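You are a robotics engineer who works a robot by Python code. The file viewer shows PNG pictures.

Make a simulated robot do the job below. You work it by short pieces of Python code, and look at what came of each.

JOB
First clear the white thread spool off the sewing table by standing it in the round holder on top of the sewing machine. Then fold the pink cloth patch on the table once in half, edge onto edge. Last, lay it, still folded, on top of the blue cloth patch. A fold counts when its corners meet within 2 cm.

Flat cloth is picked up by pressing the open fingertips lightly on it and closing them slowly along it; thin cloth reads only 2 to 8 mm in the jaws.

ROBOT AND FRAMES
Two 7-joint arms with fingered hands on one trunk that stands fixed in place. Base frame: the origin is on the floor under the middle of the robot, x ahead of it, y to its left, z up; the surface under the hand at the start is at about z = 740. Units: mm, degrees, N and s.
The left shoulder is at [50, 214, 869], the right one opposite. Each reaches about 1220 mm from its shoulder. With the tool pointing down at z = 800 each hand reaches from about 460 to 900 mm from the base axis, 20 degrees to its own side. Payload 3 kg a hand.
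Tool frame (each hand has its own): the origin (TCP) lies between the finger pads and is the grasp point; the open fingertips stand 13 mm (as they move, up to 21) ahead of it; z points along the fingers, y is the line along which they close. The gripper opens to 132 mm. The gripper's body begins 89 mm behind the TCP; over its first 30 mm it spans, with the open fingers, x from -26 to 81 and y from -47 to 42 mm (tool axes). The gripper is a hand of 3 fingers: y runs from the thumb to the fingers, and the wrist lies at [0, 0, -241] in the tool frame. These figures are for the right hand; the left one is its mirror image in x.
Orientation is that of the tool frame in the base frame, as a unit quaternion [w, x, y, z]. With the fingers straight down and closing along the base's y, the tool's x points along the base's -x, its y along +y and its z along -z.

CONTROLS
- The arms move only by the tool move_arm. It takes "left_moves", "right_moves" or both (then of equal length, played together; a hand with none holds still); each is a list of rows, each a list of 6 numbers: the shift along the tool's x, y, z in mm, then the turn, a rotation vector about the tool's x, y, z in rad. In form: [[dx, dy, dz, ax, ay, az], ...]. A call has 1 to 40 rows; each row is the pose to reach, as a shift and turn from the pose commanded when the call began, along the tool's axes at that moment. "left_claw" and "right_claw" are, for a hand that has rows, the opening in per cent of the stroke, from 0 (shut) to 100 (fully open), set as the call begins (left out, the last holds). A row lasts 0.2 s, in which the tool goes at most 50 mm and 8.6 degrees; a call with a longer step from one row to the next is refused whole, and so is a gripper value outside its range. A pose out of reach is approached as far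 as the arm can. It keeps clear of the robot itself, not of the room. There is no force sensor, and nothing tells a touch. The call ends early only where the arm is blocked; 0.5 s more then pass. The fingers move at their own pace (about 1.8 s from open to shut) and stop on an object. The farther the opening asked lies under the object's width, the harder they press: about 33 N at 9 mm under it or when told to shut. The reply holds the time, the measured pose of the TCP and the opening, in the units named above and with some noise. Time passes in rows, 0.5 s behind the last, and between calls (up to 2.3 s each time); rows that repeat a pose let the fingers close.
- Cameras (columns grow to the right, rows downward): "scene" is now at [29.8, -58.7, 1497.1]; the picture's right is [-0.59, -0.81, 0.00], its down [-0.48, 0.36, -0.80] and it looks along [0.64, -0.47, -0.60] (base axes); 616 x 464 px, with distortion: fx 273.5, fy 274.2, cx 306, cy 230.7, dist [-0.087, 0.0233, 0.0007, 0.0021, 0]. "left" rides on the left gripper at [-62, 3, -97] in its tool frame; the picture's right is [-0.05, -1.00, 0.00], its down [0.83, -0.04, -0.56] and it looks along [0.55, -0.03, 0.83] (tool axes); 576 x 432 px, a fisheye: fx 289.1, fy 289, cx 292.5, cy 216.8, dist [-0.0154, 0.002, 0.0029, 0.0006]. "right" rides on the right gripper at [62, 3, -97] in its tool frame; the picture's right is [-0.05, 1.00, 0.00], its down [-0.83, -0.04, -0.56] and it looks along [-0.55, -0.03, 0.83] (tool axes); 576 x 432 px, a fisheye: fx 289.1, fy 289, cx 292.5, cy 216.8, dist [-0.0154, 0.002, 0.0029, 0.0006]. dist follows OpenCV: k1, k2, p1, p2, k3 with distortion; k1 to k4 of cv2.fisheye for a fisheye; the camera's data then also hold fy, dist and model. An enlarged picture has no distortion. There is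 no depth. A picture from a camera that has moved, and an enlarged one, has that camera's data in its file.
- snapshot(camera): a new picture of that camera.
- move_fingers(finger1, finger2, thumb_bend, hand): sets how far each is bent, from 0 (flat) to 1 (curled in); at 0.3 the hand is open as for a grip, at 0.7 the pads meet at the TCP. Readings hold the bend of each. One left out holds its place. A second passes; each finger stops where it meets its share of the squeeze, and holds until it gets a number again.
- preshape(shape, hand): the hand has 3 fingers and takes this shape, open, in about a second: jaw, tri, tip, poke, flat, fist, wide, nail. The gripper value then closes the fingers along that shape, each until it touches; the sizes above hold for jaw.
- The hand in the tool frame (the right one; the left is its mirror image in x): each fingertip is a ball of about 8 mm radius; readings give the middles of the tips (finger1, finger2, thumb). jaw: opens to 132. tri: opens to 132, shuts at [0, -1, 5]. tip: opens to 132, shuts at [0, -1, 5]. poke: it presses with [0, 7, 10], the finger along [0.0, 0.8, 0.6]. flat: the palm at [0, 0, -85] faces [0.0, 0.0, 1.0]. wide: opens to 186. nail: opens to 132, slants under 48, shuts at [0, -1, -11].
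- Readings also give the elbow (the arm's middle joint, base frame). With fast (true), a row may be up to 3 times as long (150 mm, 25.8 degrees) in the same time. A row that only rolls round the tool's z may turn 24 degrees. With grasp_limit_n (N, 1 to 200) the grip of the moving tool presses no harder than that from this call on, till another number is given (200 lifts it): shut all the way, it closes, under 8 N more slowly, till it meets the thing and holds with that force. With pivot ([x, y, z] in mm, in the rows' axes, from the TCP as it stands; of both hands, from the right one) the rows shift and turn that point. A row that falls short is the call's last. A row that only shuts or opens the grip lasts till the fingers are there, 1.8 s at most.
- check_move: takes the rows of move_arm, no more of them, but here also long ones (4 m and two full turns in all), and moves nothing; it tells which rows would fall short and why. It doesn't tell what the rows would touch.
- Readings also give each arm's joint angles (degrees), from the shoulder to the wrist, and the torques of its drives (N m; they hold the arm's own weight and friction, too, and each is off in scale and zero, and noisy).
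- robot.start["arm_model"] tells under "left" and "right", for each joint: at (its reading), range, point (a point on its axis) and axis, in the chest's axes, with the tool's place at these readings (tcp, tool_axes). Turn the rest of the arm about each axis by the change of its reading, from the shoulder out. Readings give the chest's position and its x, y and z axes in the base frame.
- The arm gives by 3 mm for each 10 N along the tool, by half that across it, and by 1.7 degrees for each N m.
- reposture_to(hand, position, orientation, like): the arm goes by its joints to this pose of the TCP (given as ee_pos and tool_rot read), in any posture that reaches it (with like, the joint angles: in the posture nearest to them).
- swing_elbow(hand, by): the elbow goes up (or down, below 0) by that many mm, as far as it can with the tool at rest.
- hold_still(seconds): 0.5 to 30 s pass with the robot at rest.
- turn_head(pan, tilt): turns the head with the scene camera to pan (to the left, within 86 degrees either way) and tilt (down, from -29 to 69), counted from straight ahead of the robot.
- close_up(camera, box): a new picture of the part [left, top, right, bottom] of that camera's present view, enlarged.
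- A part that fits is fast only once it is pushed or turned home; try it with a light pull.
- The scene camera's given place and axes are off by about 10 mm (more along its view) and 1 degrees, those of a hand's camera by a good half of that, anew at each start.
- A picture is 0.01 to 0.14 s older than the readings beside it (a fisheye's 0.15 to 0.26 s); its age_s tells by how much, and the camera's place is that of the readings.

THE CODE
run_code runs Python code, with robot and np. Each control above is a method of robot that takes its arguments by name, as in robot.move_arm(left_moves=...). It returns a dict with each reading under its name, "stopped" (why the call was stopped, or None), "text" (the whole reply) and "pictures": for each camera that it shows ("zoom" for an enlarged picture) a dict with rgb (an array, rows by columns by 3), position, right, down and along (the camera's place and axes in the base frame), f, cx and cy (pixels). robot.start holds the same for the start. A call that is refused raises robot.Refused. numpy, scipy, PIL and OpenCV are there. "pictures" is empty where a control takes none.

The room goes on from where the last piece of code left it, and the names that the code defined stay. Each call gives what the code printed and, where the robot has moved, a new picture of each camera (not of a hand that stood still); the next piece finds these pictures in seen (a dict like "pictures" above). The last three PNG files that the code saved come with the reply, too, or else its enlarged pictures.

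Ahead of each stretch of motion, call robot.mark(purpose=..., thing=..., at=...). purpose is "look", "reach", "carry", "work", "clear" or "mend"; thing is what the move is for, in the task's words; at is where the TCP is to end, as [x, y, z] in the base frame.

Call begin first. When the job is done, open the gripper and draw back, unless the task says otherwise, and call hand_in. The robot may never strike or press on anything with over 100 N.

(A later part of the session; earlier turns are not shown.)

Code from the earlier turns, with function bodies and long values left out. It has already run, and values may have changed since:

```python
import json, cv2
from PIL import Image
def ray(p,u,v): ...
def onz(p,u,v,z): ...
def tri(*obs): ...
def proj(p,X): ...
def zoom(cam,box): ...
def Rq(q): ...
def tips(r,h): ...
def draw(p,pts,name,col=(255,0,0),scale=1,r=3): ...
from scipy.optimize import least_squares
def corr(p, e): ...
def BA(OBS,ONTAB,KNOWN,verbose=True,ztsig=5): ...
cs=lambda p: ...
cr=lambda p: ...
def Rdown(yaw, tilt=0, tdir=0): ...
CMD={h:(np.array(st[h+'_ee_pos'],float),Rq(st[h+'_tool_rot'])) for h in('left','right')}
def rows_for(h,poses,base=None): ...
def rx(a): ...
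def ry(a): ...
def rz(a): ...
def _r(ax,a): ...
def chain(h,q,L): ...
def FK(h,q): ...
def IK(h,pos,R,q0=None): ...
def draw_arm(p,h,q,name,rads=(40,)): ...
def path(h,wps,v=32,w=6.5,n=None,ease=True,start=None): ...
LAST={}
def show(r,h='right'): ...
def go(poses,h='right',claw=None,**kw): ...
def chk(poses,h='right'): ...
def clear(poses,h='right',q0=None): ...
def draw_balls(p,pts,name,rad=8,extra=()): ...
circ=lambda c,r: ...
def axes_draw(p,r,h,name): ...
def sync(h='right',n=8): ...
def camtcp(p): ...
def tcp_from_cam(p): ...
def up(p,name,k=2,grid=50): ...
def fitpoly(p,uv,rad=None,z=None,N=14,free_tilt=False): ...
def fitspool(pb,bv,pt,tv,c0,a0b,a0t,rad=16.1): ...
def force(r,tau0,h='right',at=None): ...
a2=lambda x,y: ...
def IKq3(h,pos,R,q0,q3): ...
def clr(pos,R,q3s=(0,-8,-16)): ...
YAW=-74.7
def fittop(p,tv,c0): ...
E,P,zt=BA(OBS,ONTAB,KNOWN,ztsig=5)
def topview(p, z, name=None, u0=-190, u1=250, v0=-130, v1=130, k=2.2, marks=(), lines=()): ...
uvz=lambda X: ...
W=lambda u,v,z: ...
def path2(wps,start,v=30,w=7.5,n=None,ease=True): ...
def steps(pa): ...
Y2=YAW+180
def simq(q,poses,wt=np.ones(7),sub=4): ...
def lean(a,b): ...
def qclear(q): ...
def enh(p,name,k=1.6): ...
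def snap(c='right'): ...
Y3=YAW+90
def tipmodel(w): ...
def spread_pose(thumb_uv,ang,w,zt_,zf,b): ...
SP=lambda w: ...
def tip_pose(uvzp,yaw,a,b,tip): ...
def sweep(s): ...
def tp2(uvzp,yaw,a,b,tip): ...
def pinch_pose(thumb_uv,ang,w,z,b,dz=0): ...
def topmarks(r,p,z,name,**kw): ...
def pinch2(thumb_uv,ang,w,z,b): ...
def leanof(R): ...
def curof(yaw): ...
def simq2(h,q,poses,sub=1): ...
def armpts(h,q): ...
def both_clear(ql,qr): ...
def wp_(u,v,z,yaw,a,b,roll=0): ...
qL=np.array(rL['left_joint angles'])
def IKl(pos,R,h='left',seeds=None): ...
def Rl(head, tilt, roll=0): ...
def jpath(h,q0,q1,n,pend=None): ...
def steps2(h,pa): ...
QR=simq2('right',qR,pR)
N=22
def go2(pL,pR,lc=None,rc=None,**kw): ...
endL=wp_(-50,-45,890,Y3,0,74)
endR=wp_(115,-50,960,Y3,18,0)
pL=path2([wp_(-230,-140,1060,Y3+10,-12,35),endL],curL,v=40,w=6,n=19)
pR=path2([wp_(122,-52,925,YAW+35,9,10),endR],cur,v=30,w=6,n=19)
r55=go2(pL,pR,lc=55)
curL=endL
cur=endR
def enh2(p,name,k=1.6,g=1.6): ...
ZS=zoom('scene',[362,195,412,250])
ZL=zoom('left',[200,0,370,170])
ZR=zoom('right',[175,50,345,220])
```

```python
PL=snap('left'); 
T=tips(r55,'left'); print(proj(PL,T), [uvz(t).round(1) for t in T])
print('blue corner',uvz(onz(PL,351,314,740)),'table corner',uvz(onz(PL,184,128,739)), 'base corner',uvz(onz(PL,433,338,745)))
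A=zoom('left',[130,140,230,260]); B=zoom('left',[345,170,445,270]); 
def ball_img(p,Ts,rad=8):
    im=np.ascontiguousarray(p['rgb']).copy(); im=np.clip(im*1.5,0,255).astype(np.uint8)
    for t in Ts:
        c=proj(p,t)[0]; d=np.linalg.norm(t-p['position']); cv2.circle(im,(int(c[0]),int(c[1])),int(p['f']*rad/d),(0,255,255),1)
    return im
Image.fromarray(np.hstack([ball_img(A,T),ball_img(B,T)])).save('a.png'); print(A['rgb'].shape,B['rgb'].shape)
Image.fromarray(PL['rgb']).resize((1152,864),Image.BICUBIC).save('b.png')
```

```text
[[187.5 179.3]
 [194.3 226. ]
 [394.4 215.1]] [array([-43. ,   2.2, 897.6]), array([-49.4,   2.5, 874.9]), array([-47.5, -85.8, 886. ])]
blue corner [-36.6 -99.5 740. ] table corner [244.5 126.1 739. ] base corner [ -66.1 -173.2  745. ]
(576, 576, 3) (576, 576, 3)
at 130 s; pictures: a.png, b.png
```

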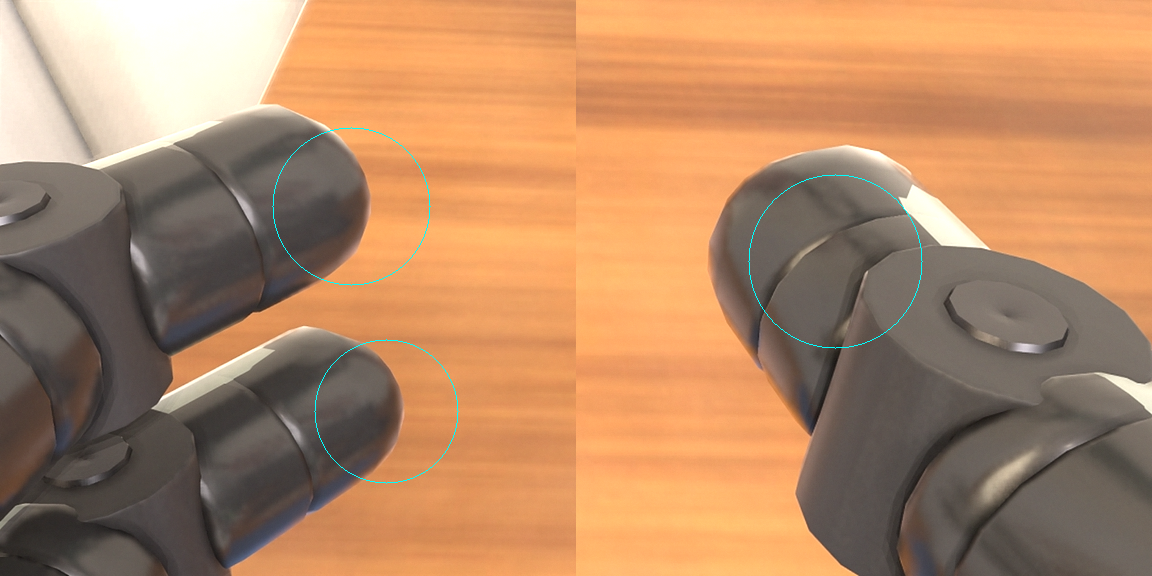

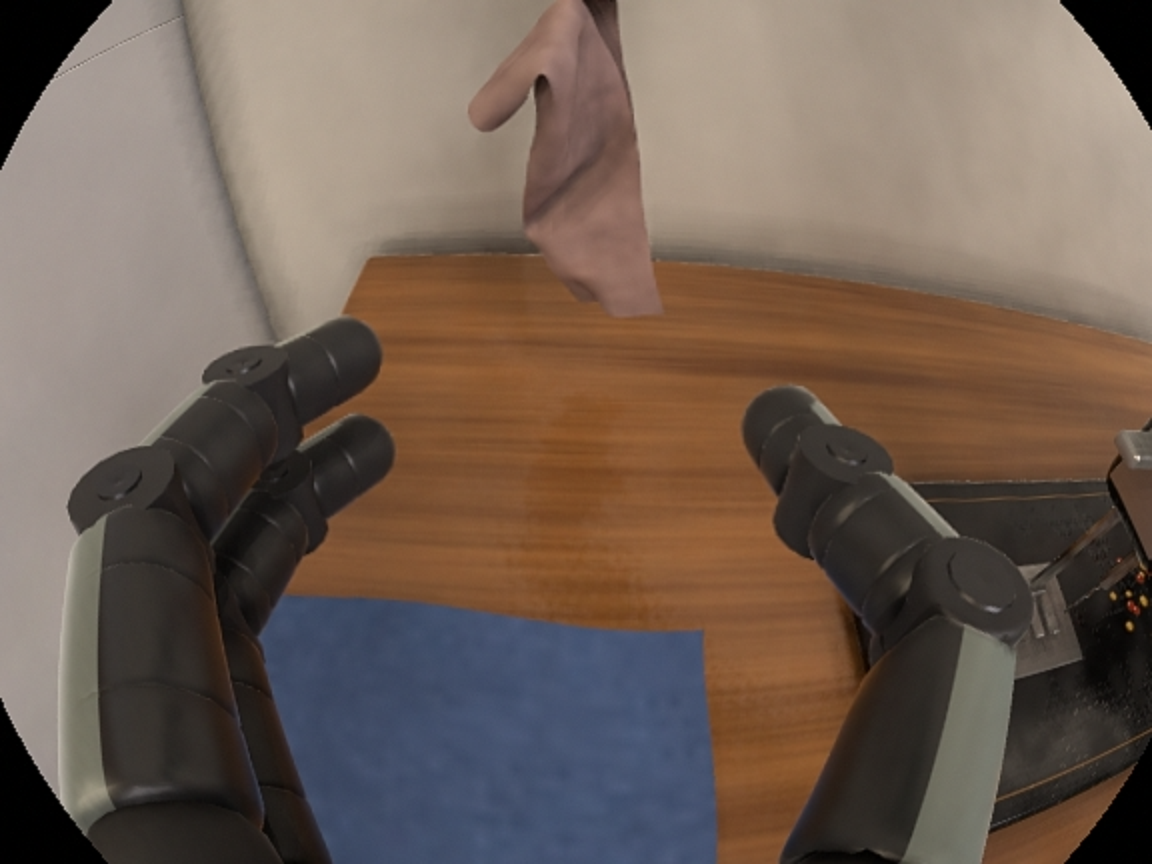

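```python
feat={'p4':[(ZS,566/2,837/2),(ZR,157/2,461/2),(ZL,822/2,1085/2)],
      'p1':[(ZS,759/2,766/2),(ZR,292/2,865/2)],
      'tip':[(ZS,378/2,333/2),(ZR,783/2,174/2),(ZL,510/2,365/2)],
      'p3':[(ZR,978/2,742/2),(ZL,387/2,325/2)],
      'bulge':[(ZS,641/2,425/2),(ZR,500/2,846/2),(ZL,730/2,372/2)],
      'ridgeF':[(ZS,548/2,227/2),(ZR,800/2,806/2),(ZL,583/2,47/2)]}
def cam(p,el): return cs(p) if p is ZS else cr(p) if p is ZR else corr(p,el)
def res(e):
    out=[]
    for p,t,uv in ((A,T[0],(283,192)),(A,T[1],(324,406)),(B,T[2],(229,243))):
        o,d=ray(corr(p,e),*uv); out+=list(np.cross(t-o,d)/0.5)
    o,d=ray(corr(PL,e),351.5,315.5); out+=list(np.cross(W(-33,-104,740)-o,d)/2.5)
    for k_ in ('p4',):
        X,_=tri(*[(cam(p,e),u,v) for p,u,v in feat[k_]])
        for p,u,v in feat[k_]:
            o,d=ray(cam(p,e),u,v); out+=list(np.cross(X-o,d)/2.5)
    return np.r_[out,e[:3]/5,e[3:]/0.6]
s=least_squares(res,np.zeros(6)); E['l']=s.x; print(s.x,s.cost); cl=lambda p:corr(p,E['l'])
for k_,ob in feat.items():
    X,rs=tri(*[(cam(p,E['l']),u,v) for p,u,v in ob]); print(k_,uvz(X).round(1),rs)
print([uvz(t).round(1) for t in tips(r55,'right')])
print('table corner',uvz(onz(cl(PL),184,128,739)))
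```

```text
[4.1 1.7 4.8 0.4 0.1 0.3] 2.8520928245125
p4 [ 94.6 -85.3 803.8] [1.8, 1.5, 0.6]
p1 [157.7 -80.2 800. ] [1.6, 1.6]
tip [ 59.  -29.6 925.3] [1.6, 1.1, 0.8]
p3 [109.3  -9.9 917.4] [0.2, 0.2]
bulge [114.3 -58.4 908.2] [6.4, 2.3, 4.9]
ridgeF [ 98.1 -36.3 947.2] [2.2, 2.0, 0.4]
[array([103.7, -53.5, 955. ]), array([127.4, -44. , 953.7]), array([115.3, -51.9, 953.6])]
table corner [245.7 119.3 739. ]
at 130 s; pictures: none, as the robot has not moved
```

```python
qL=np.array(r55['left_joint angles']); qR=np.array(r55['right_joint angles'])
endR=wp_(85,-55,960,YAW,10,0); endL=wp_(-10,-35,828,Y3,0,80)
pR=path2([endR],cur,v=30,w=8,n=14); pL=path2([endL],curL,n=14)
print(steps2('left',pL),steps2('right',pR))
QL=simq2('left',qL,pL); QR=simq2('right',qR,pR)
for i in (0,4,8,13): print(i,both_clear(QL[i],QR[i]))
print(robot.check_move(left_moves=rows_for('left',pL),right_moves=rows_for('right',pR))['text'])
# later stages
pL2=path2([wp_(58,-35,818,Y3,0,80),wp_(0,-45,880,Y3,0,70),wp_(20,-50,960,Y3,0,62)],endL,n=14); QL2=simq2('left',QL[-1],pL2)
for yaw in (Y3,YAW,YAW-90):
  for a,b in ((10,-45),(40,-25),(50,0)):
    pR2=path2([wp_(150,-55,920,yaw,a,b),wp_(60,-55,850,yaw,a,b)],endR,n=20); QR2=simq2('right',QR[-1],pR2)
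    print(yaw,a,b,both_clear(QL2[-1],QR2[9]).split('|')[1],'\n      ',both_clear(QL2[-1],QR2[-1]))
```

```text
(np.float64(6.014382869070663), np.float64(0.48465278303381276)) (np.float64(2.456689824035685), np.float64(7.298417012624537))
0 L [-61, 28, 29, 6, 75, 22, -14] mach 236 spool 455 umax -223 vmax -45 zmin 938 | R [24, 22, 0, 3, 11, 29, -35] mach 239 spool 192 umax 114 vmax -105 zmin 1078 | LR 278
4 L [-60, 30, 28, 5, 82, 22, -15] mach 227 spool 445 umax -212 vmax -42 zmin 913 | R [19, 23, 2, 2, 8, 31, -7] mach 238 spool 193 umax 105 vmax -100 zmin 1077 | LR 270
8 L [-58, 32, 26, 4, 89, 22, -16] mach 220 spool 439 umax -201 vmax -38 zmin 887 | R [14, 23, 5, 1, 5, 33, 23] mach 234 spool 192 umax 95 vmax -93 zmin 1075 | LR 267
13 L [-55, 34, 23, 3, 95, 22, -16] mach 217 spool 438 umax -189 vmax -35 zmin 859 | R [8, 25, 7, -2, 2, 35, 53] mach 213 spool 186 umax 85 vmax -86 zmin 1072 | LR 266
every row is in reach
left fingertips at the last pose, as now bent (base frame): [[860.0, -351.0, 837.0], [859.0, -347.0, 814.0], [774.0, -371.0, 826.0]]
right fingertips at the last pose, as now bent (base frame): [[833.0, -447.0, 960.0], [813.0, -460.0, 951.0], [822.0, -451.0, 956.0]]
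15.299999999999997 10 -45  R [374, 476, -381, 466, 498, -663, -974] mach 396 spool 393 umax -347 vmax -580 zmin 874  
       L [-39, 26, 10, 5, 55, 18, 14] mach 234 spool 439 umax -140 vmax -50 zmin 1045 | R [-5385, 720, 1443, -36, 4347, 272, 1053] mach 421 spool 409 umax -339 vmax -735 zmin 1105 | LR 344
15.299999999999997 40 -25  R [19, 28, 10, -4, 33, 35, -11] mach 142 spool 94 umax 203 vmax -143 zmin 1064  
       L [-39, 26, 10, 5, 55, 18, 14] mach 234 spool 439 umax -140 vmax -50 zmin 1045 | R [20, 42, 16, -19, 75, 37, -18] mach 83 spool 137 umax 158 vmax -168 zmin 880 | LR 304
15.299999999999997 50 0  R [12, 18, 13, 11, 15, 19, -26] mach 238 spool 236 umax 138 vmax -162 zmin 1087  
       L [-39, 26, 10, 5, 55, 18, 14] mach 234 spool 439 umax -140 vmax -50 zmin 1045 | R [-3, 16, 29, 18, 26, 8, -91] mach 101 spool 151 umax 60 vmax -194 zmin 967 | LR 259
-74.7 10 -45  R [1908, -783, 909, 898, -89, 273, 1049] mach 397 spool 419 umax -401 vmax -618 zmin 788  
       L [-39, 26, 10, 5, 55, 18, 14] mach 234 spool 439 umax -140 vmax -50 zmin 1045 | R [-923, -2074, 563, 567, 648, 342, -2402] mach 318 spool 298 umax -232 vmax -684 zmin 830 | LR 402
-74.7 40 -25  R [21, 28, 11, -2, 41, 34, 41] mach 139 spool 86 umax 232 vmax -160 zmin 1064  
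       L [-39, 26, 10, 5, 55, 18, 14] mach 234 spool 439 umax -140 vmax -50 zmin 1045 | R [11, 22, 17, 10, 37, 24, 20] mach 190 spool 157 umax 154 vmax -168 zmin 973 | LR 304
-74.7 50 0  R [3, 18, 22, 12, 18, 16, 20] mach 219 spool 214 umax 147 vmax -183 zmin 1066  
       L [-39, 26, 10, 5, 55, 18, 14] mach 234 spool 439 umax -140 vmax -50 zmin 1045 | R [-4, 15, 30, 18, 23, 8, 0] mach 101 spool 149 umax 60 vmax -194 zmin 967 | LR 259
-164.7 10 -45  R [1071, 1389, -653, 462, -1188, 601, -1041] mach 472 spool 481 umax -202 vmax -868 zmin 893  
       L [-39, 26, 10, 5, 55, 18, 14] mach 234 spool 439 umax -140 vmax -50 zmin 1045 | R [9304, 1332, 1752, -323, 3067, 1384, -5431] mach 399 spool 412 umax -332 vmax -556 zmin 807 | LR 273
-164.7 40 -25  R [21, 27, 8, -2, 31, 34, 104] mach 161 spool 110 umax 203 vmax -143 zmin 1067  
       L [-39, 26, 10, 5, 55, 18, 14] mach 234 spool 439 umax -140 vmax -50 zmin 1045 | R [20, 22, 10, 12, 42, 23, 109] mach 190 spool 166 umax 154 vmax -168 zmin 973 | LR 304
-164.7 50 0  R [-1, 19, 21, 8, 8, 21, 91] mach 238 spool 222 umax 138 vmax -162 zmin 1086  
       L [-39, 26, 10, 5, 55, 18, 14] mach 234 spool 439 umax -140 vmax -50 zmin 1045 | R [-7, 15, 32, 17, 18, 8, 93] mach 101 spool 145 umax 60 vmax -194 zmin 967 | LR 259
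at 130 s; pictures: scene
```

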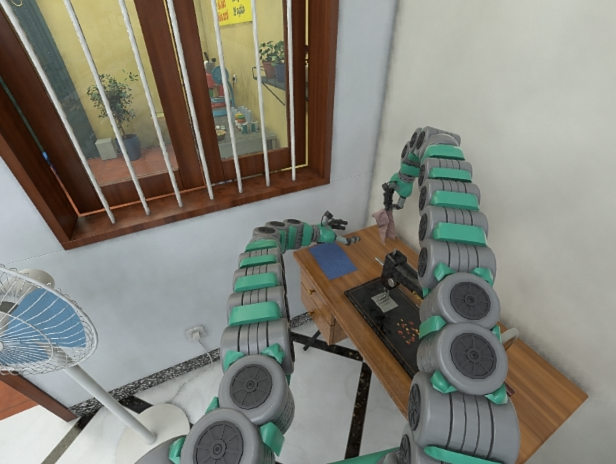

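```python
robot.mark(purpose='mend',thing='pink cloth patch',at=[float(x) for x in endL[0]])
r56=go2(pL,pR,lc=42); curL=endL; cur=endR
```

```text
left t 133.3 uvz [-11.1 -34.  825.8] cmd [-10. -35. 828.] w 55.4 bend [0.53, 0.53, 0.53] tips [[-12.2, 35.4, 4.3], [12.1, 35.0, 5.2], [-0.2, -35.9, 4.0]] 
  q [-52.6, 32.6, 21.6, 4.1, 94.3, 21.8, -19.3] tau [0.65, -27.34, 1.28, -3.88, 1.2, -0.2, -0.02]
right t 133.3 uvz [ 85.1 -54.7 961.7] cmd [ 85. -55. 960.] w 0.0 bend [0.74, 0.71, 0.7] tips [[12.2, -4.4, 4.2], [-11.9, 4.1, 7.0], [-0.4, -2.6, 4.0]] 
  q [13.6, 24.1, 3.9, -1.0, 3.5, 34.6, 54.5] tau [-6.36, -9.84, 3.39, -14.08, 0.14, 2.01, -0.07]
at 133 s; pictures: scene, right, left
```

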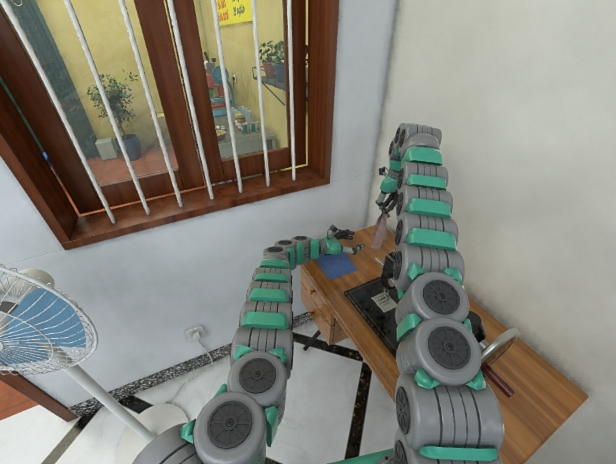

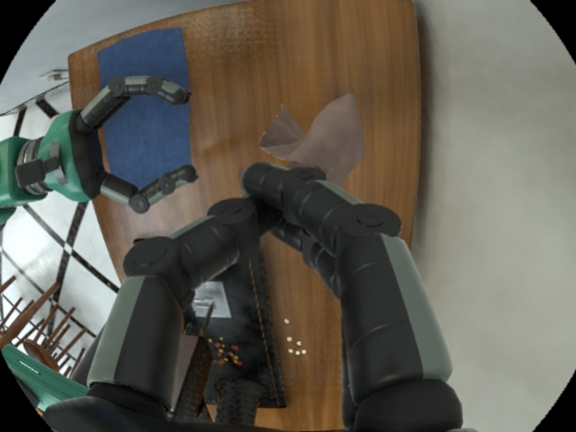

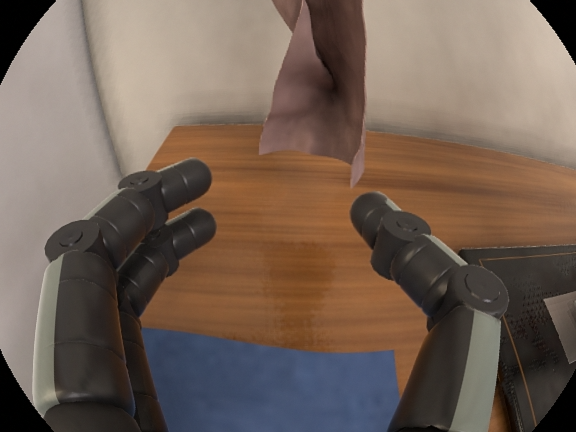

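```python
r=robot.hold_still(seconds=0.5); print(r['right_joint angles'],r['right_joint torques'],uvz(r['right_ee_pos']),uvz(r['left_ee_pos'])); r56b=r
print(both_clear(np.array(r['left_joint angles']),np.array(r['right_joint angles'])))
ZS=zoom('scene',[350,200,410,260]); ZL=zoom('left',[205,0,415,210]); ZR=zoom('right',[235,70,385,220])
enh2(ZS,'a.png',2); enh2(ZL,'b.png',2); enh2(ZR,'c.png',2,2.2)
```

```text
[13.7, 24.1, 3.9, -1.0, 3.7, 34.5, 54.5] [-0.54, -23.1, -0.42, -4.2, 0.26, -0.14, 0.04] [ 84.7 -54.2 961.7] [-11.3 -33.7 825.8]
L [-53, 33, 22, 4, 94, 22, -19] mach 218 spool 442 umax -189 vmax -35 zmin 856 | R [14, 24, 4, -1, 4, 34, 54] mach 225 spool 185 umax 85 vmax -86 zmin 1073 | LR 282
at 137 s; pictures: scene, a.png, b.png, c.png
```

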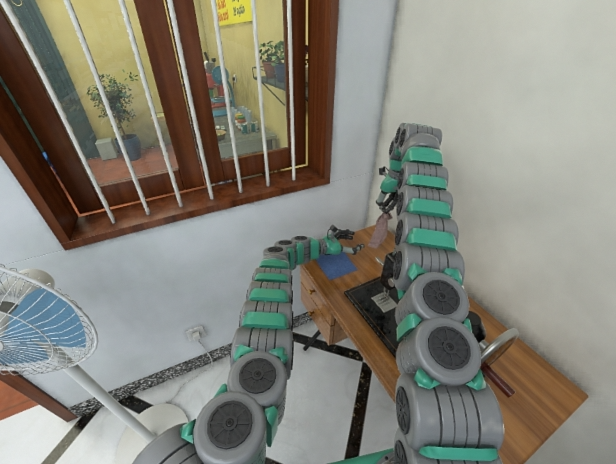

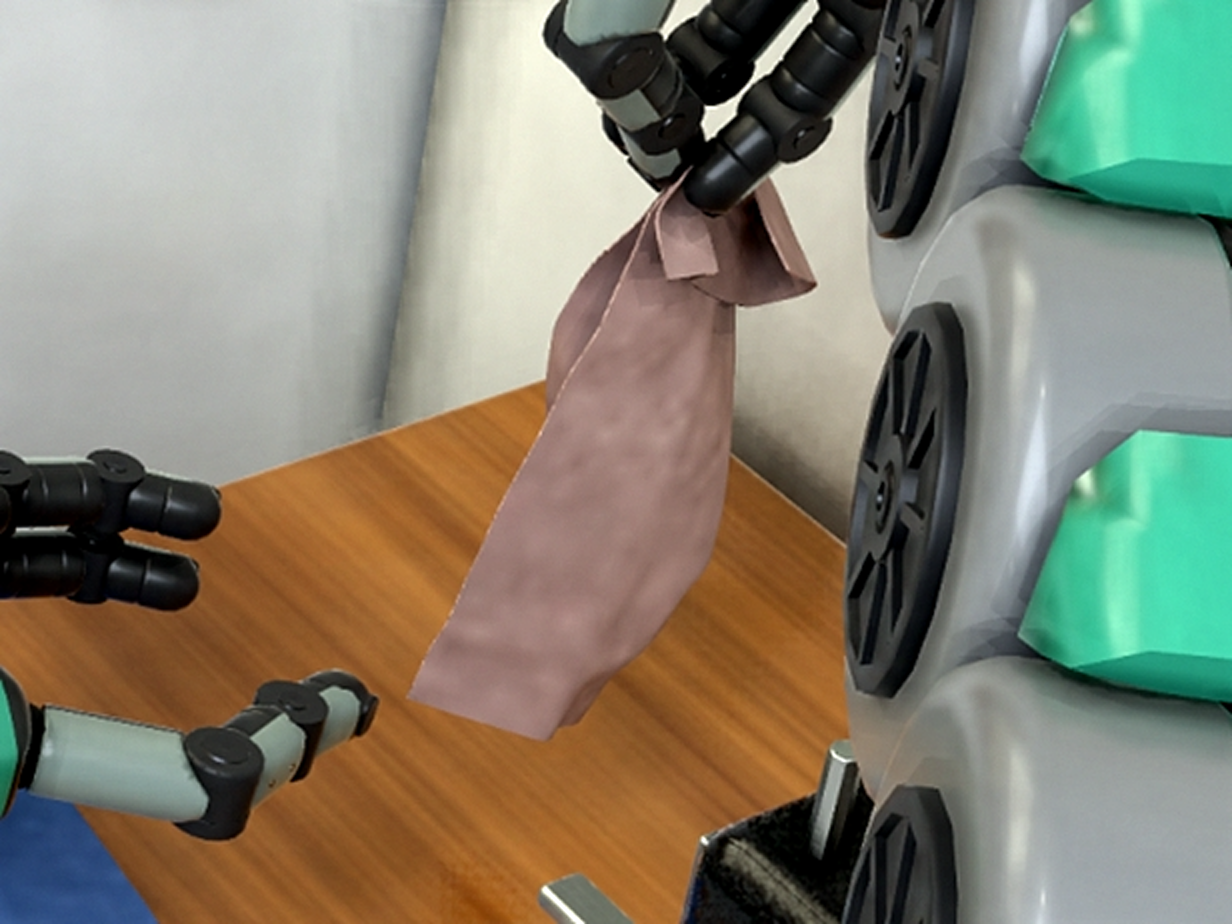

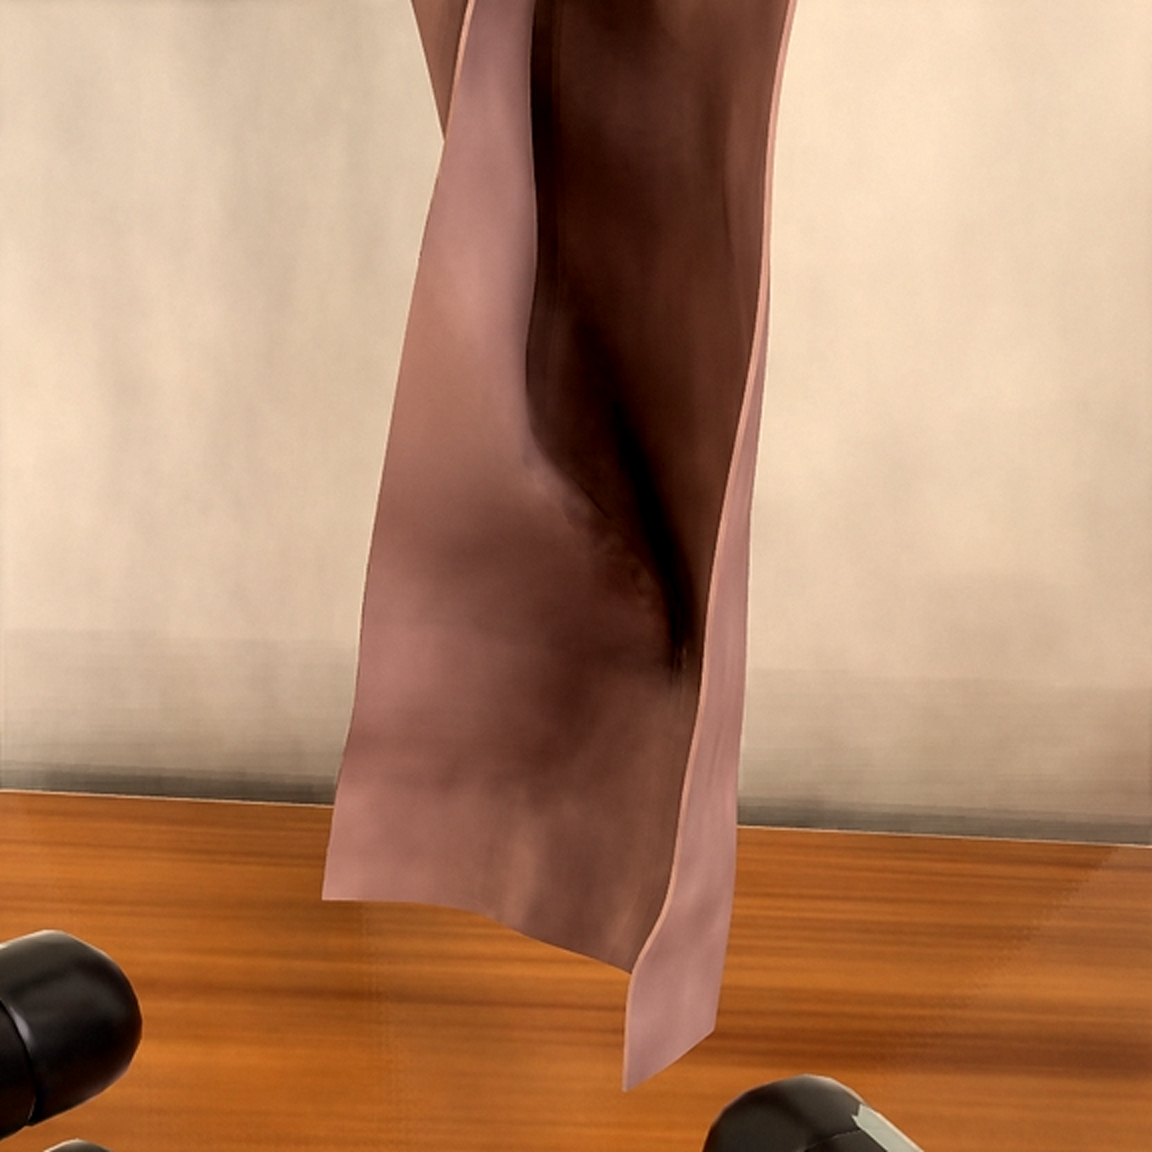

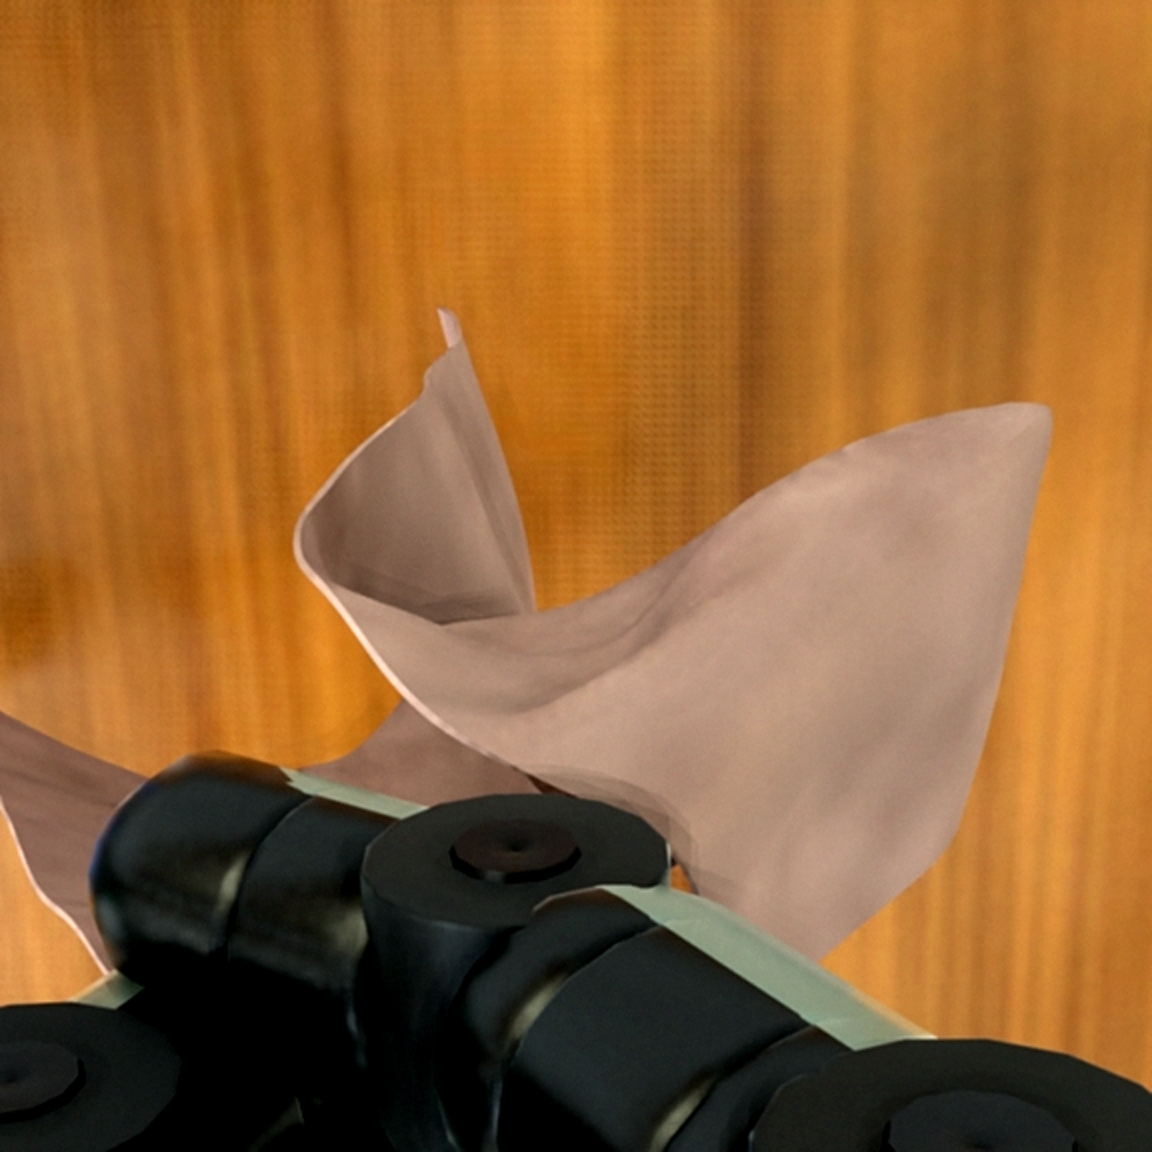

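```python
X,rs=tri((cs(ZS),410/2,696/2),(cl(ZL),624/2,1091/2)); print('p1',uvz(X).round(1),rs)
X,rs=tri((cs(ZS),547/2,741/2),(cl(ZL),714/2,1030/2)); print('short edge',uvz(X).round(1),rs)
X,rs=tri((cr(ZR),440/2,308/2),(cl(ZL),323/2,900/2)); print('p4',uvz(X).round(1),rs)
ZS2=zoom('scene',[350,200,410,260]); ZL2=zoom('left',[205,0,415,210]); enh2(ZS2,'a.png',1.3); enh2(ZL2,'b.png',1.3)
print(ZS['age_s'] if 'age_s' in ZS else ZS.keys())
```

```text
p1 [ 25.4 -59.6 806.6] [0.3, 0.3]
short edge [ 56.7 -78.8 794.8] [0.2, 0.2]
p4 [ 91.1 -13.9 795. ] [1.2, 1.2]
0.044
at 137 s; pictures: a.png, b.png
```

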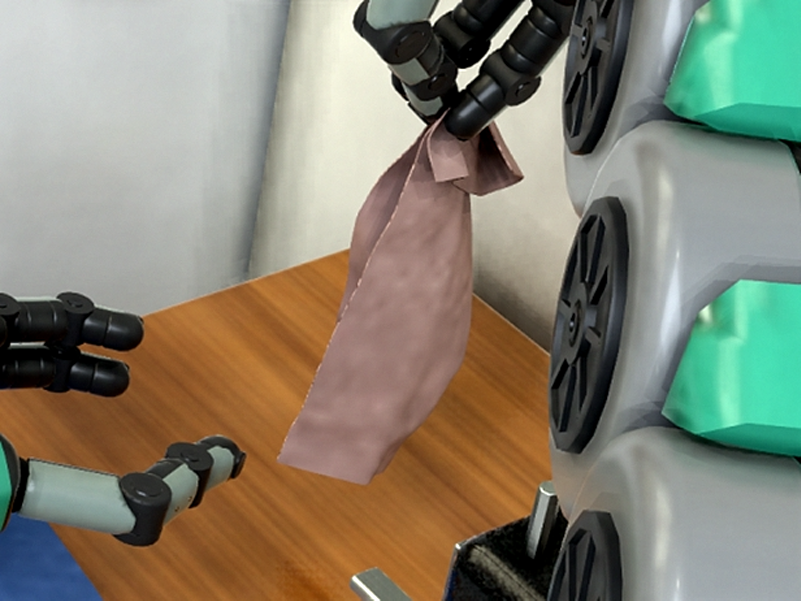

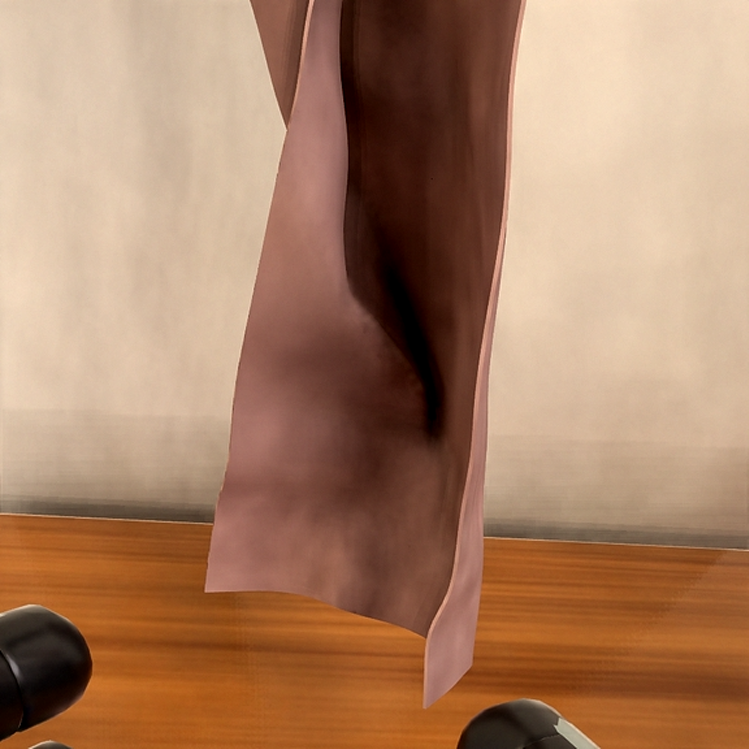

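```python
ims=[]
for i in range(8):
    z=zoom('scene',[360,225,392,255]); ims.append(cv2.resize(z['rgb'],(308,231)))
Image.fromarray(np.vstack([np.hstack(ims[:4]),np.hstack(ims[4:])])).save('a.png')
ZS=zoom('scene',[350,200,410,260]); ZL=zoom('left',[205,0,415,210]); enh2(ZS,'b.png',1.5); enh2(ZL,'c.png',1.5)
```

```text
at 137 s; pictures: a.png, b.png, c.png
```

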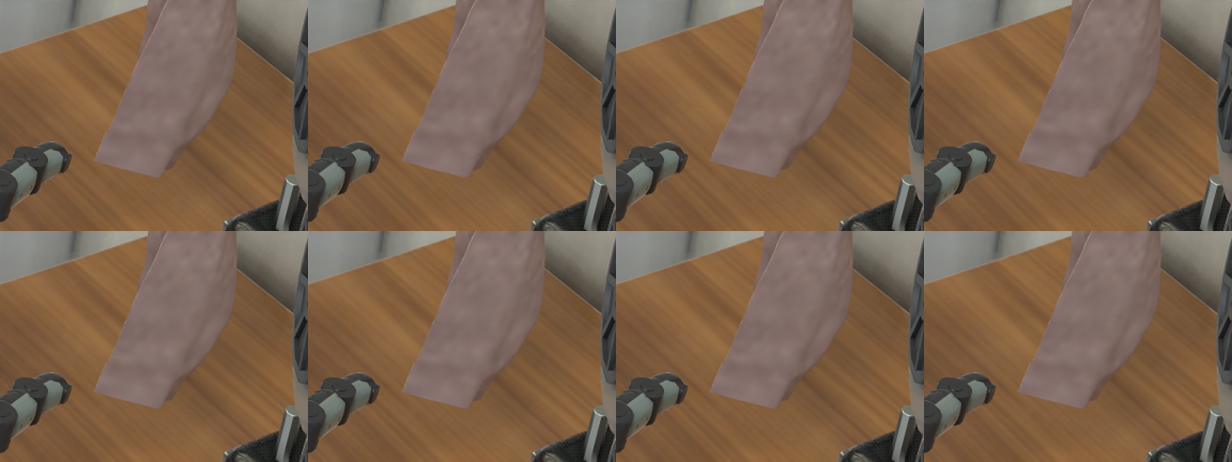

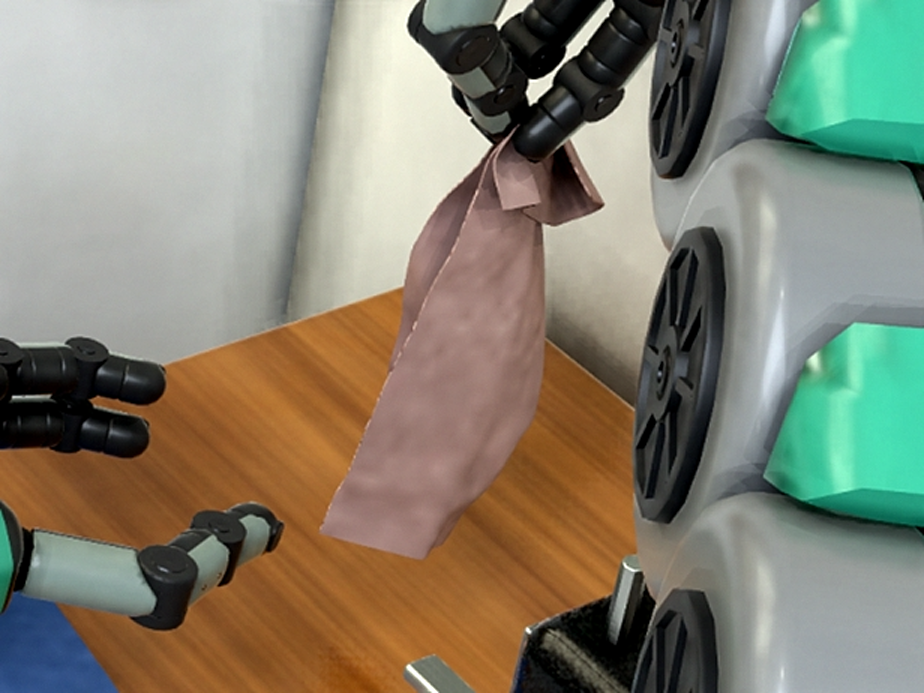

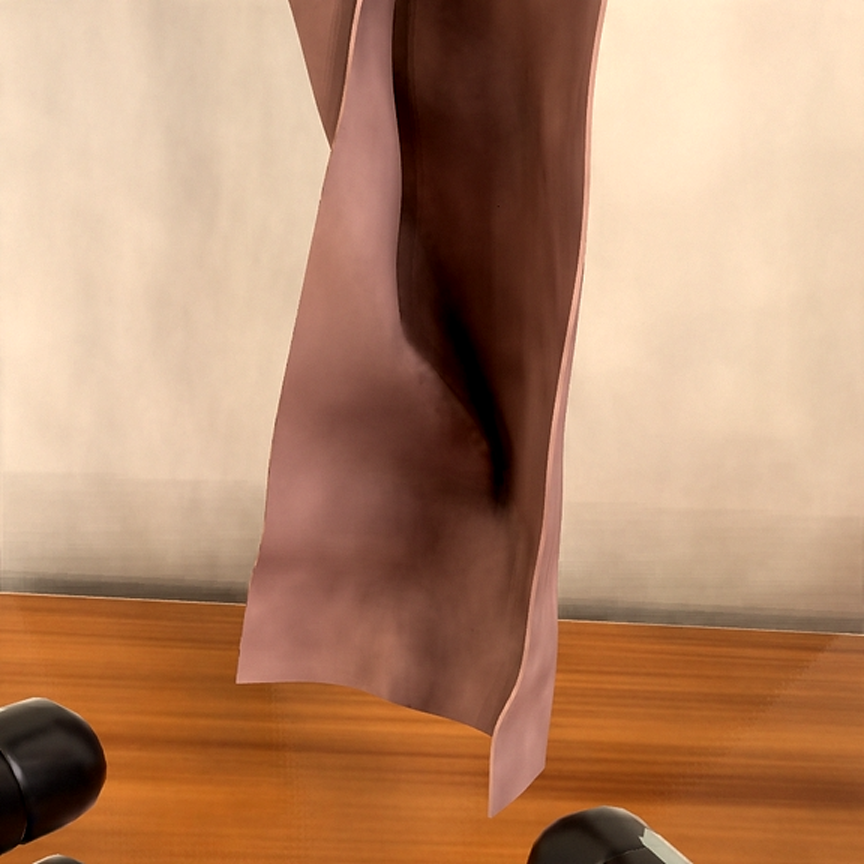

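```python
X,rs=tri((cs(ZS),321/1.5,532/1.5),(cl(ZL),489/1.5,818/1.5)); print('p1',uvz(X).round(1),rs)
endL=wp_(42,-70,818,Y3,0,80)
pL=path2([wp_(6,-63,821,Y3,0,80),endL],curL,v=16,n=7)
QL=simq2('left',np.array(r56b['left_joint angles']),pL); print(both_clear(QL[-1],np.array(r56b['right_joint angles'])))
robot.mark(purpose='mend',thing='pink cloth patch',at=[float(x) for x in endL[0]])
r57=go2(pL,None,lc=36); curL=endL
ZS=zoom('scene',[355,215,400,260]); ZL=zoom('left',[205,110,385,290]); enh2(ZS,'b.png',1.5); enh2(ZL,'c.png',1.5)
```

```text
p1 [ 28.3 -64.  804.5] [0.2, 0.2]
L [-54, 33, 19, 4, 97, 20, -19] mach 162 spool 409 umax -137 vmax -70 zmin 849 | R [14, 24, 4, -1, 4, 34, 54] mach 225 spool 185 umax 85 vmax -86 zmin 1073 | LR 275
left t 139.0 uvz [ 40.8 -68.4 815.4] cmd [ 42. -70. 818.] w 46.6 bend [0.56, 0.56, 0.56] tips [[-11.8, 31.9, 5.2], [11.7, 32.6, 5.0], [0.6, -31.9, 4.0]] 
  q [-51.9, 32.6, 17.8, 4.3, 97.3, 19.6, -21.4] tau [-0.25, -26.92, 1.05, -4.25, 1.3, 0.45, -0.13]
at 139 s; pictures: scene, left, b.png, c.png
```

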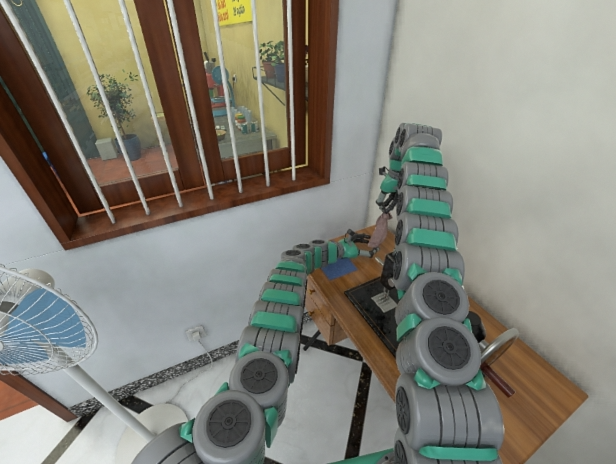

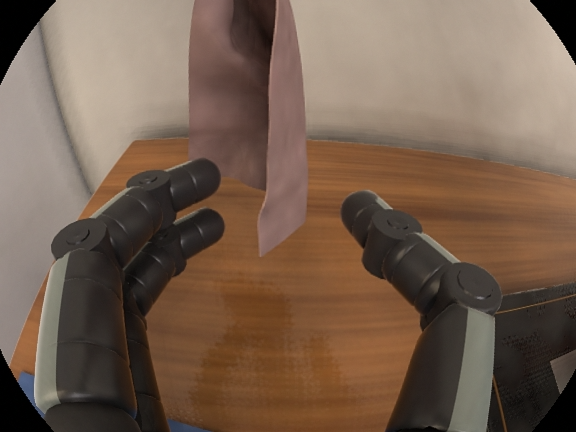

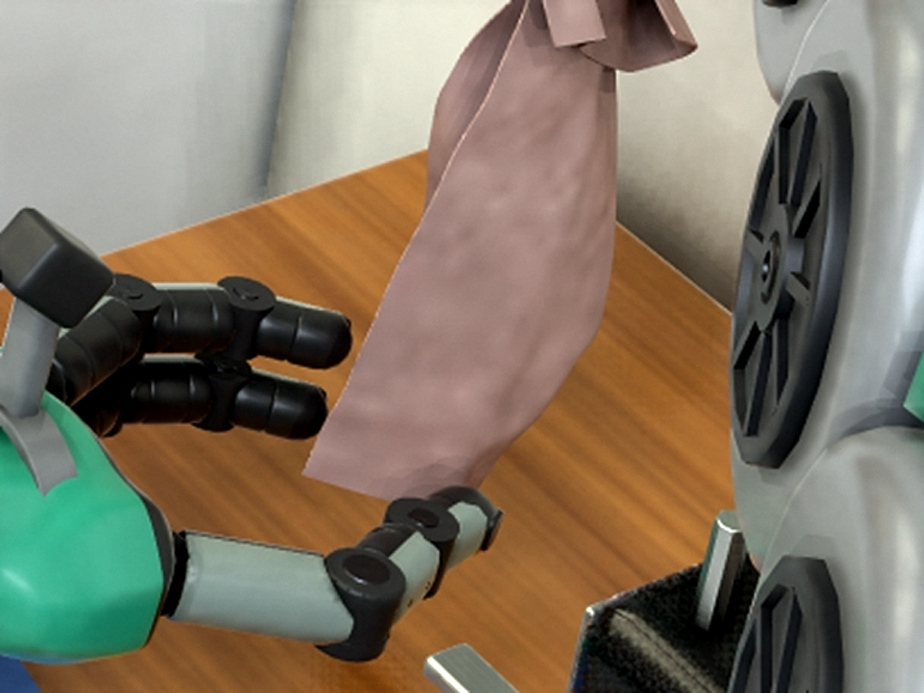

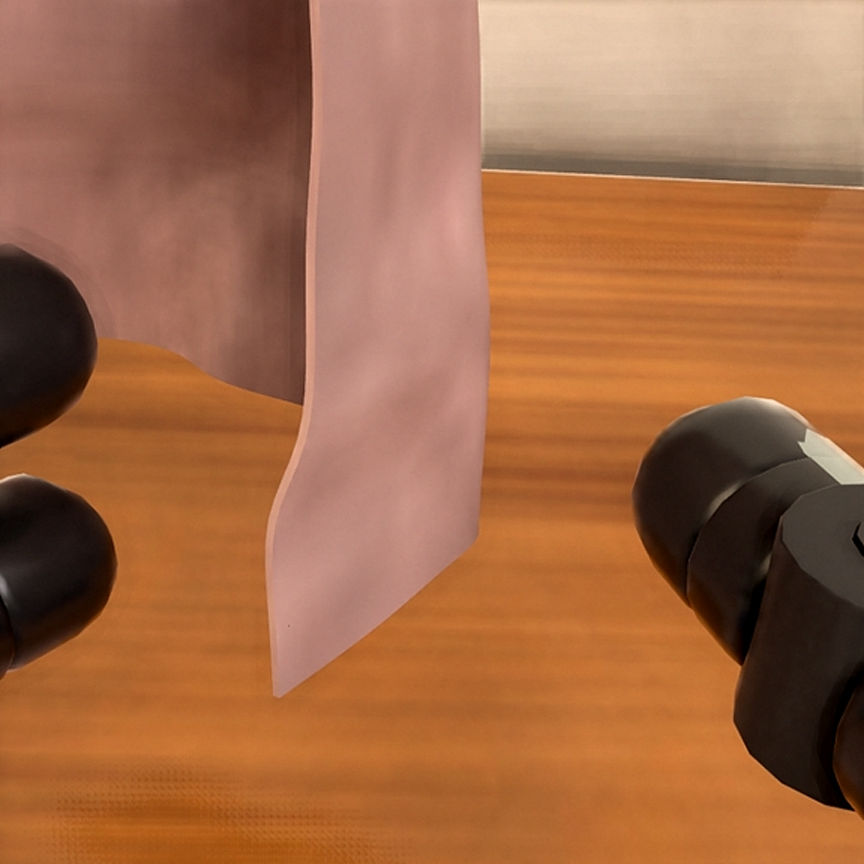

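```python
X,rs=tri((cs(ZS),304/1.5,473/1.5),(cl(ZL),277/1.5,697/1.5)); print('p1',uvz(X).round(1),rs)
Rl_=Rq(r57['left_tool_rot']); d=Rl_.T@(X-np.array(r57['left_ee_pos'])); print('in tool',d.round(1))
if -20<d[2]<-7 and 2<d[0]<18:
    r58=go2([CMD['left']]*2,None,lc=0,grasp_limit_n=22)
    ZS=zoom('scene',[355,215,400,260]); ZL=zoom('left',[205,110,385,290]); enh2(ZS,'b.png',1.5); enh2(ZL,'c.png',1.5)
```

```text
p1 [ 26.6 -62.1 805.7] [0.0, 0.0]
in tool [ 11.9   6.3 -12.3]
left t 141.3 uvz [ 41.  -68.8 815.8] cmd [ 42. -70. 818.] w 0.3 bend [0.72, 0.72, 0.71] tips [[-12.5, 4.0, 3.5], [11.5, 4.0, 4.0], [-0.4, -5.1, 2.7]] 
  q [-51.9, 32.6, 17.8, 4.3, 97.3, 19.6, -21.4] tau [0.72, -25.47, 0.66, -2.91, 1.22, 0.25, 0.07]
at 142 s; pictures: scene, left, b.png, c.png
```

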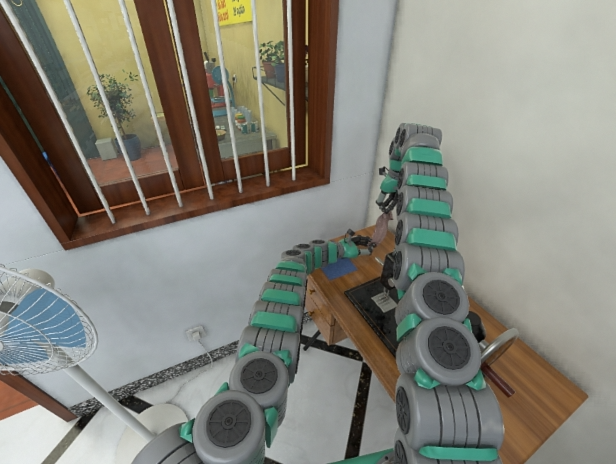

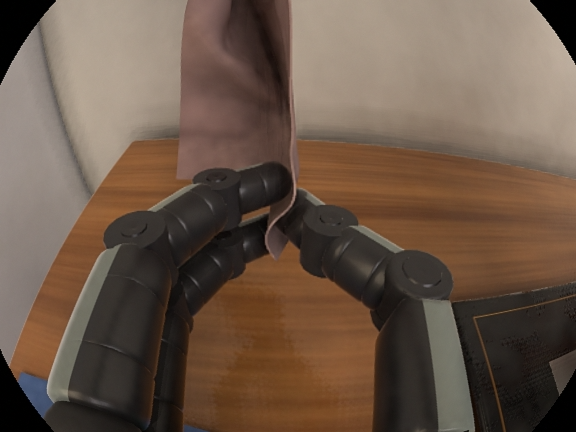

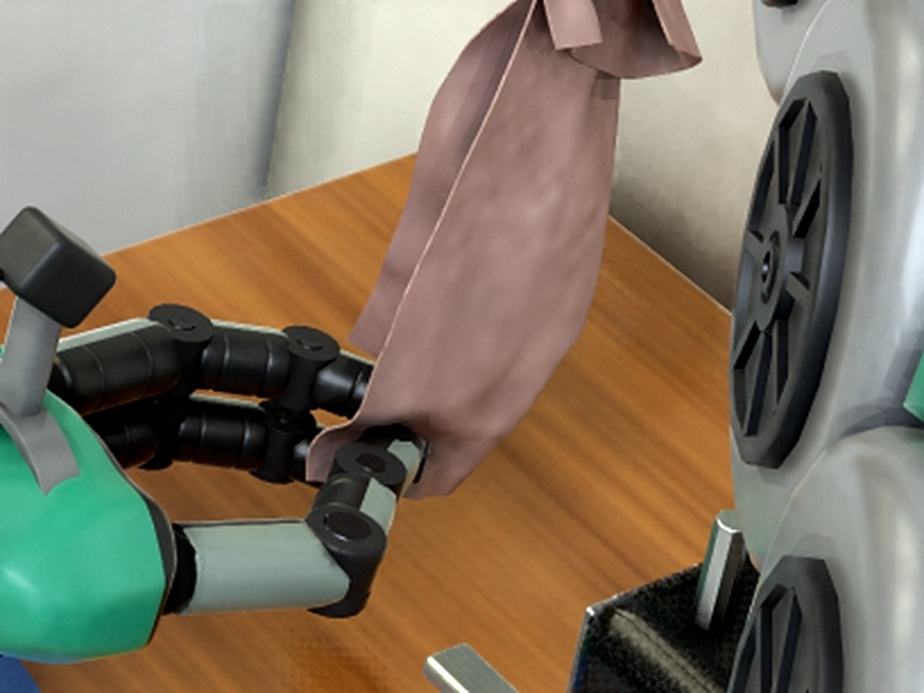

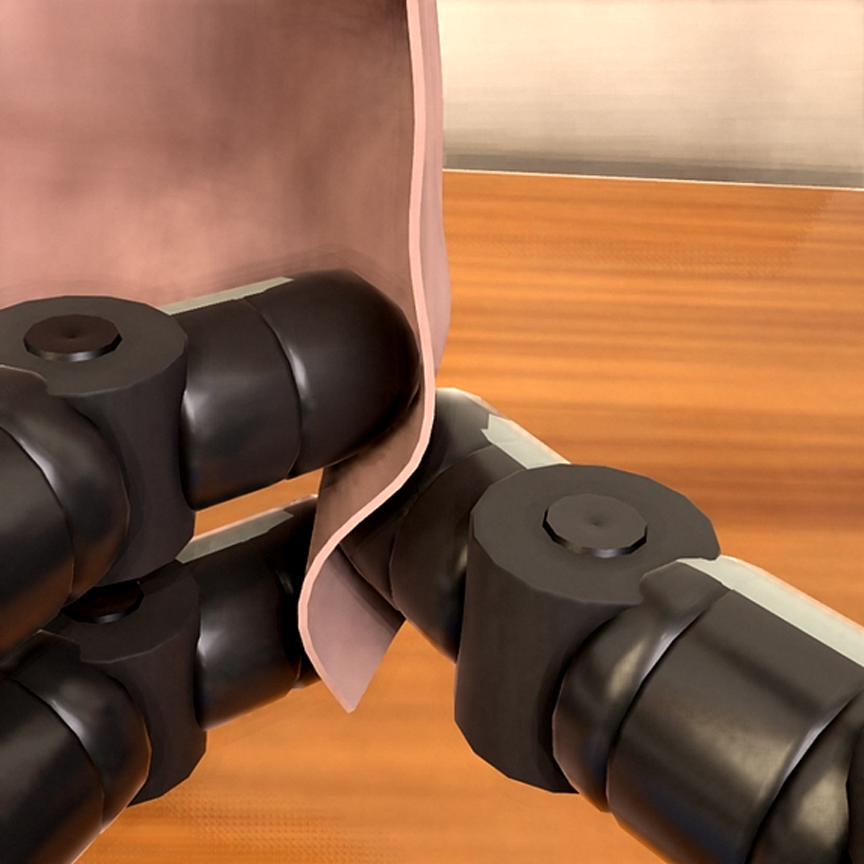

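```python
qL=np.array(r58['left_joint angles']); qR=np.array(r58['right_joint angles'])
endL=wp_(22,-25,958,Y2,0,64); endR=wp_(145,-45,900,YAW+10,20,0)
N=16
pL=path2([wp_(18,-55,875,Y3+35,0,74),endL],curL,v=30,w=8,n=N); pR=path2([wp_(130,-50,945,YAW+4,16,0),endR],cur,n=N)
print(steps2('left',pL),steps2('right',pR),[int(np.linalg.norm(a[0]-b[0])) for a,b in zip(pL,pR)])
QL=simq2('left',qL,pL); QR=simq2('right',qR,pR)
for i in (0,5,10,15): print(i,both_clear(QL[i],QR[i]))
c=robot.check_move(left_moves=rows_for('left',pL),right_moves=rows_for('right',pR))['text']; print(c)
```

```text
(np.float64(12.147933931671725), np.float64(6.356843154796895)) (np.float64(6.771053925781911), np.float64(1.2971068570196356)) [146, 142, 137, 134, 131, 129, 126, 124, 122, 121, 121, 123, 126, 130, 135, 137]
0 L [-51, 32, 17, 5, 96, 19, -20] mach 162 spool 413 umax -139 vmax -69 zmin 854 | R [14, 24, 4, -1, 4, 34, 54] mach 224 spool 184 umax 87 vmax -87 zmin 1073 | LR 282
5 L [-37, 27, 9, 9, 88, 17, 10] mach 182 spool 448 umax -156 vmax -56 zmin 920 | R [15, 25, 5, -2, 7, 34, 49] mach 206 spool 165 umax 119 vmax -96 zmin 1071 | LR 330
10 L [-27, 26, 2, 7, 76, 16, 59] mach 211 spool 450 umax -151 vmax -42 zmin 985 | R [16, 24, 6, 1, 9, 30, 42] mach 209 spool 165 umax 140 vmax -104 zmin 1073 | LR 319
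15 L [-28, 28, 2, 2, 58, 19, 108] mach 247 spool 463 umax -141 vmax -25 zmin 1037 | R [17, 24, 6, 3, 10, 27, 36] mach 213 spool 168 umax 145 vmax -107 zmin 1070 | LR 299
every row is in reach
left fingertips at the last pose, as now bent (base frame): [[846.0, -383.0, 951.0], [823.0, -389.0, 951.0], [836.0, -389.0, 960.0]]
right fingertips at the last pose, as now bent (base frame): [[857.0, -500.0, 901.0], [841.0, -517.0, 890.0], [848.0, -507.0, 897.0]]
at 144 s; pictures: scene
```

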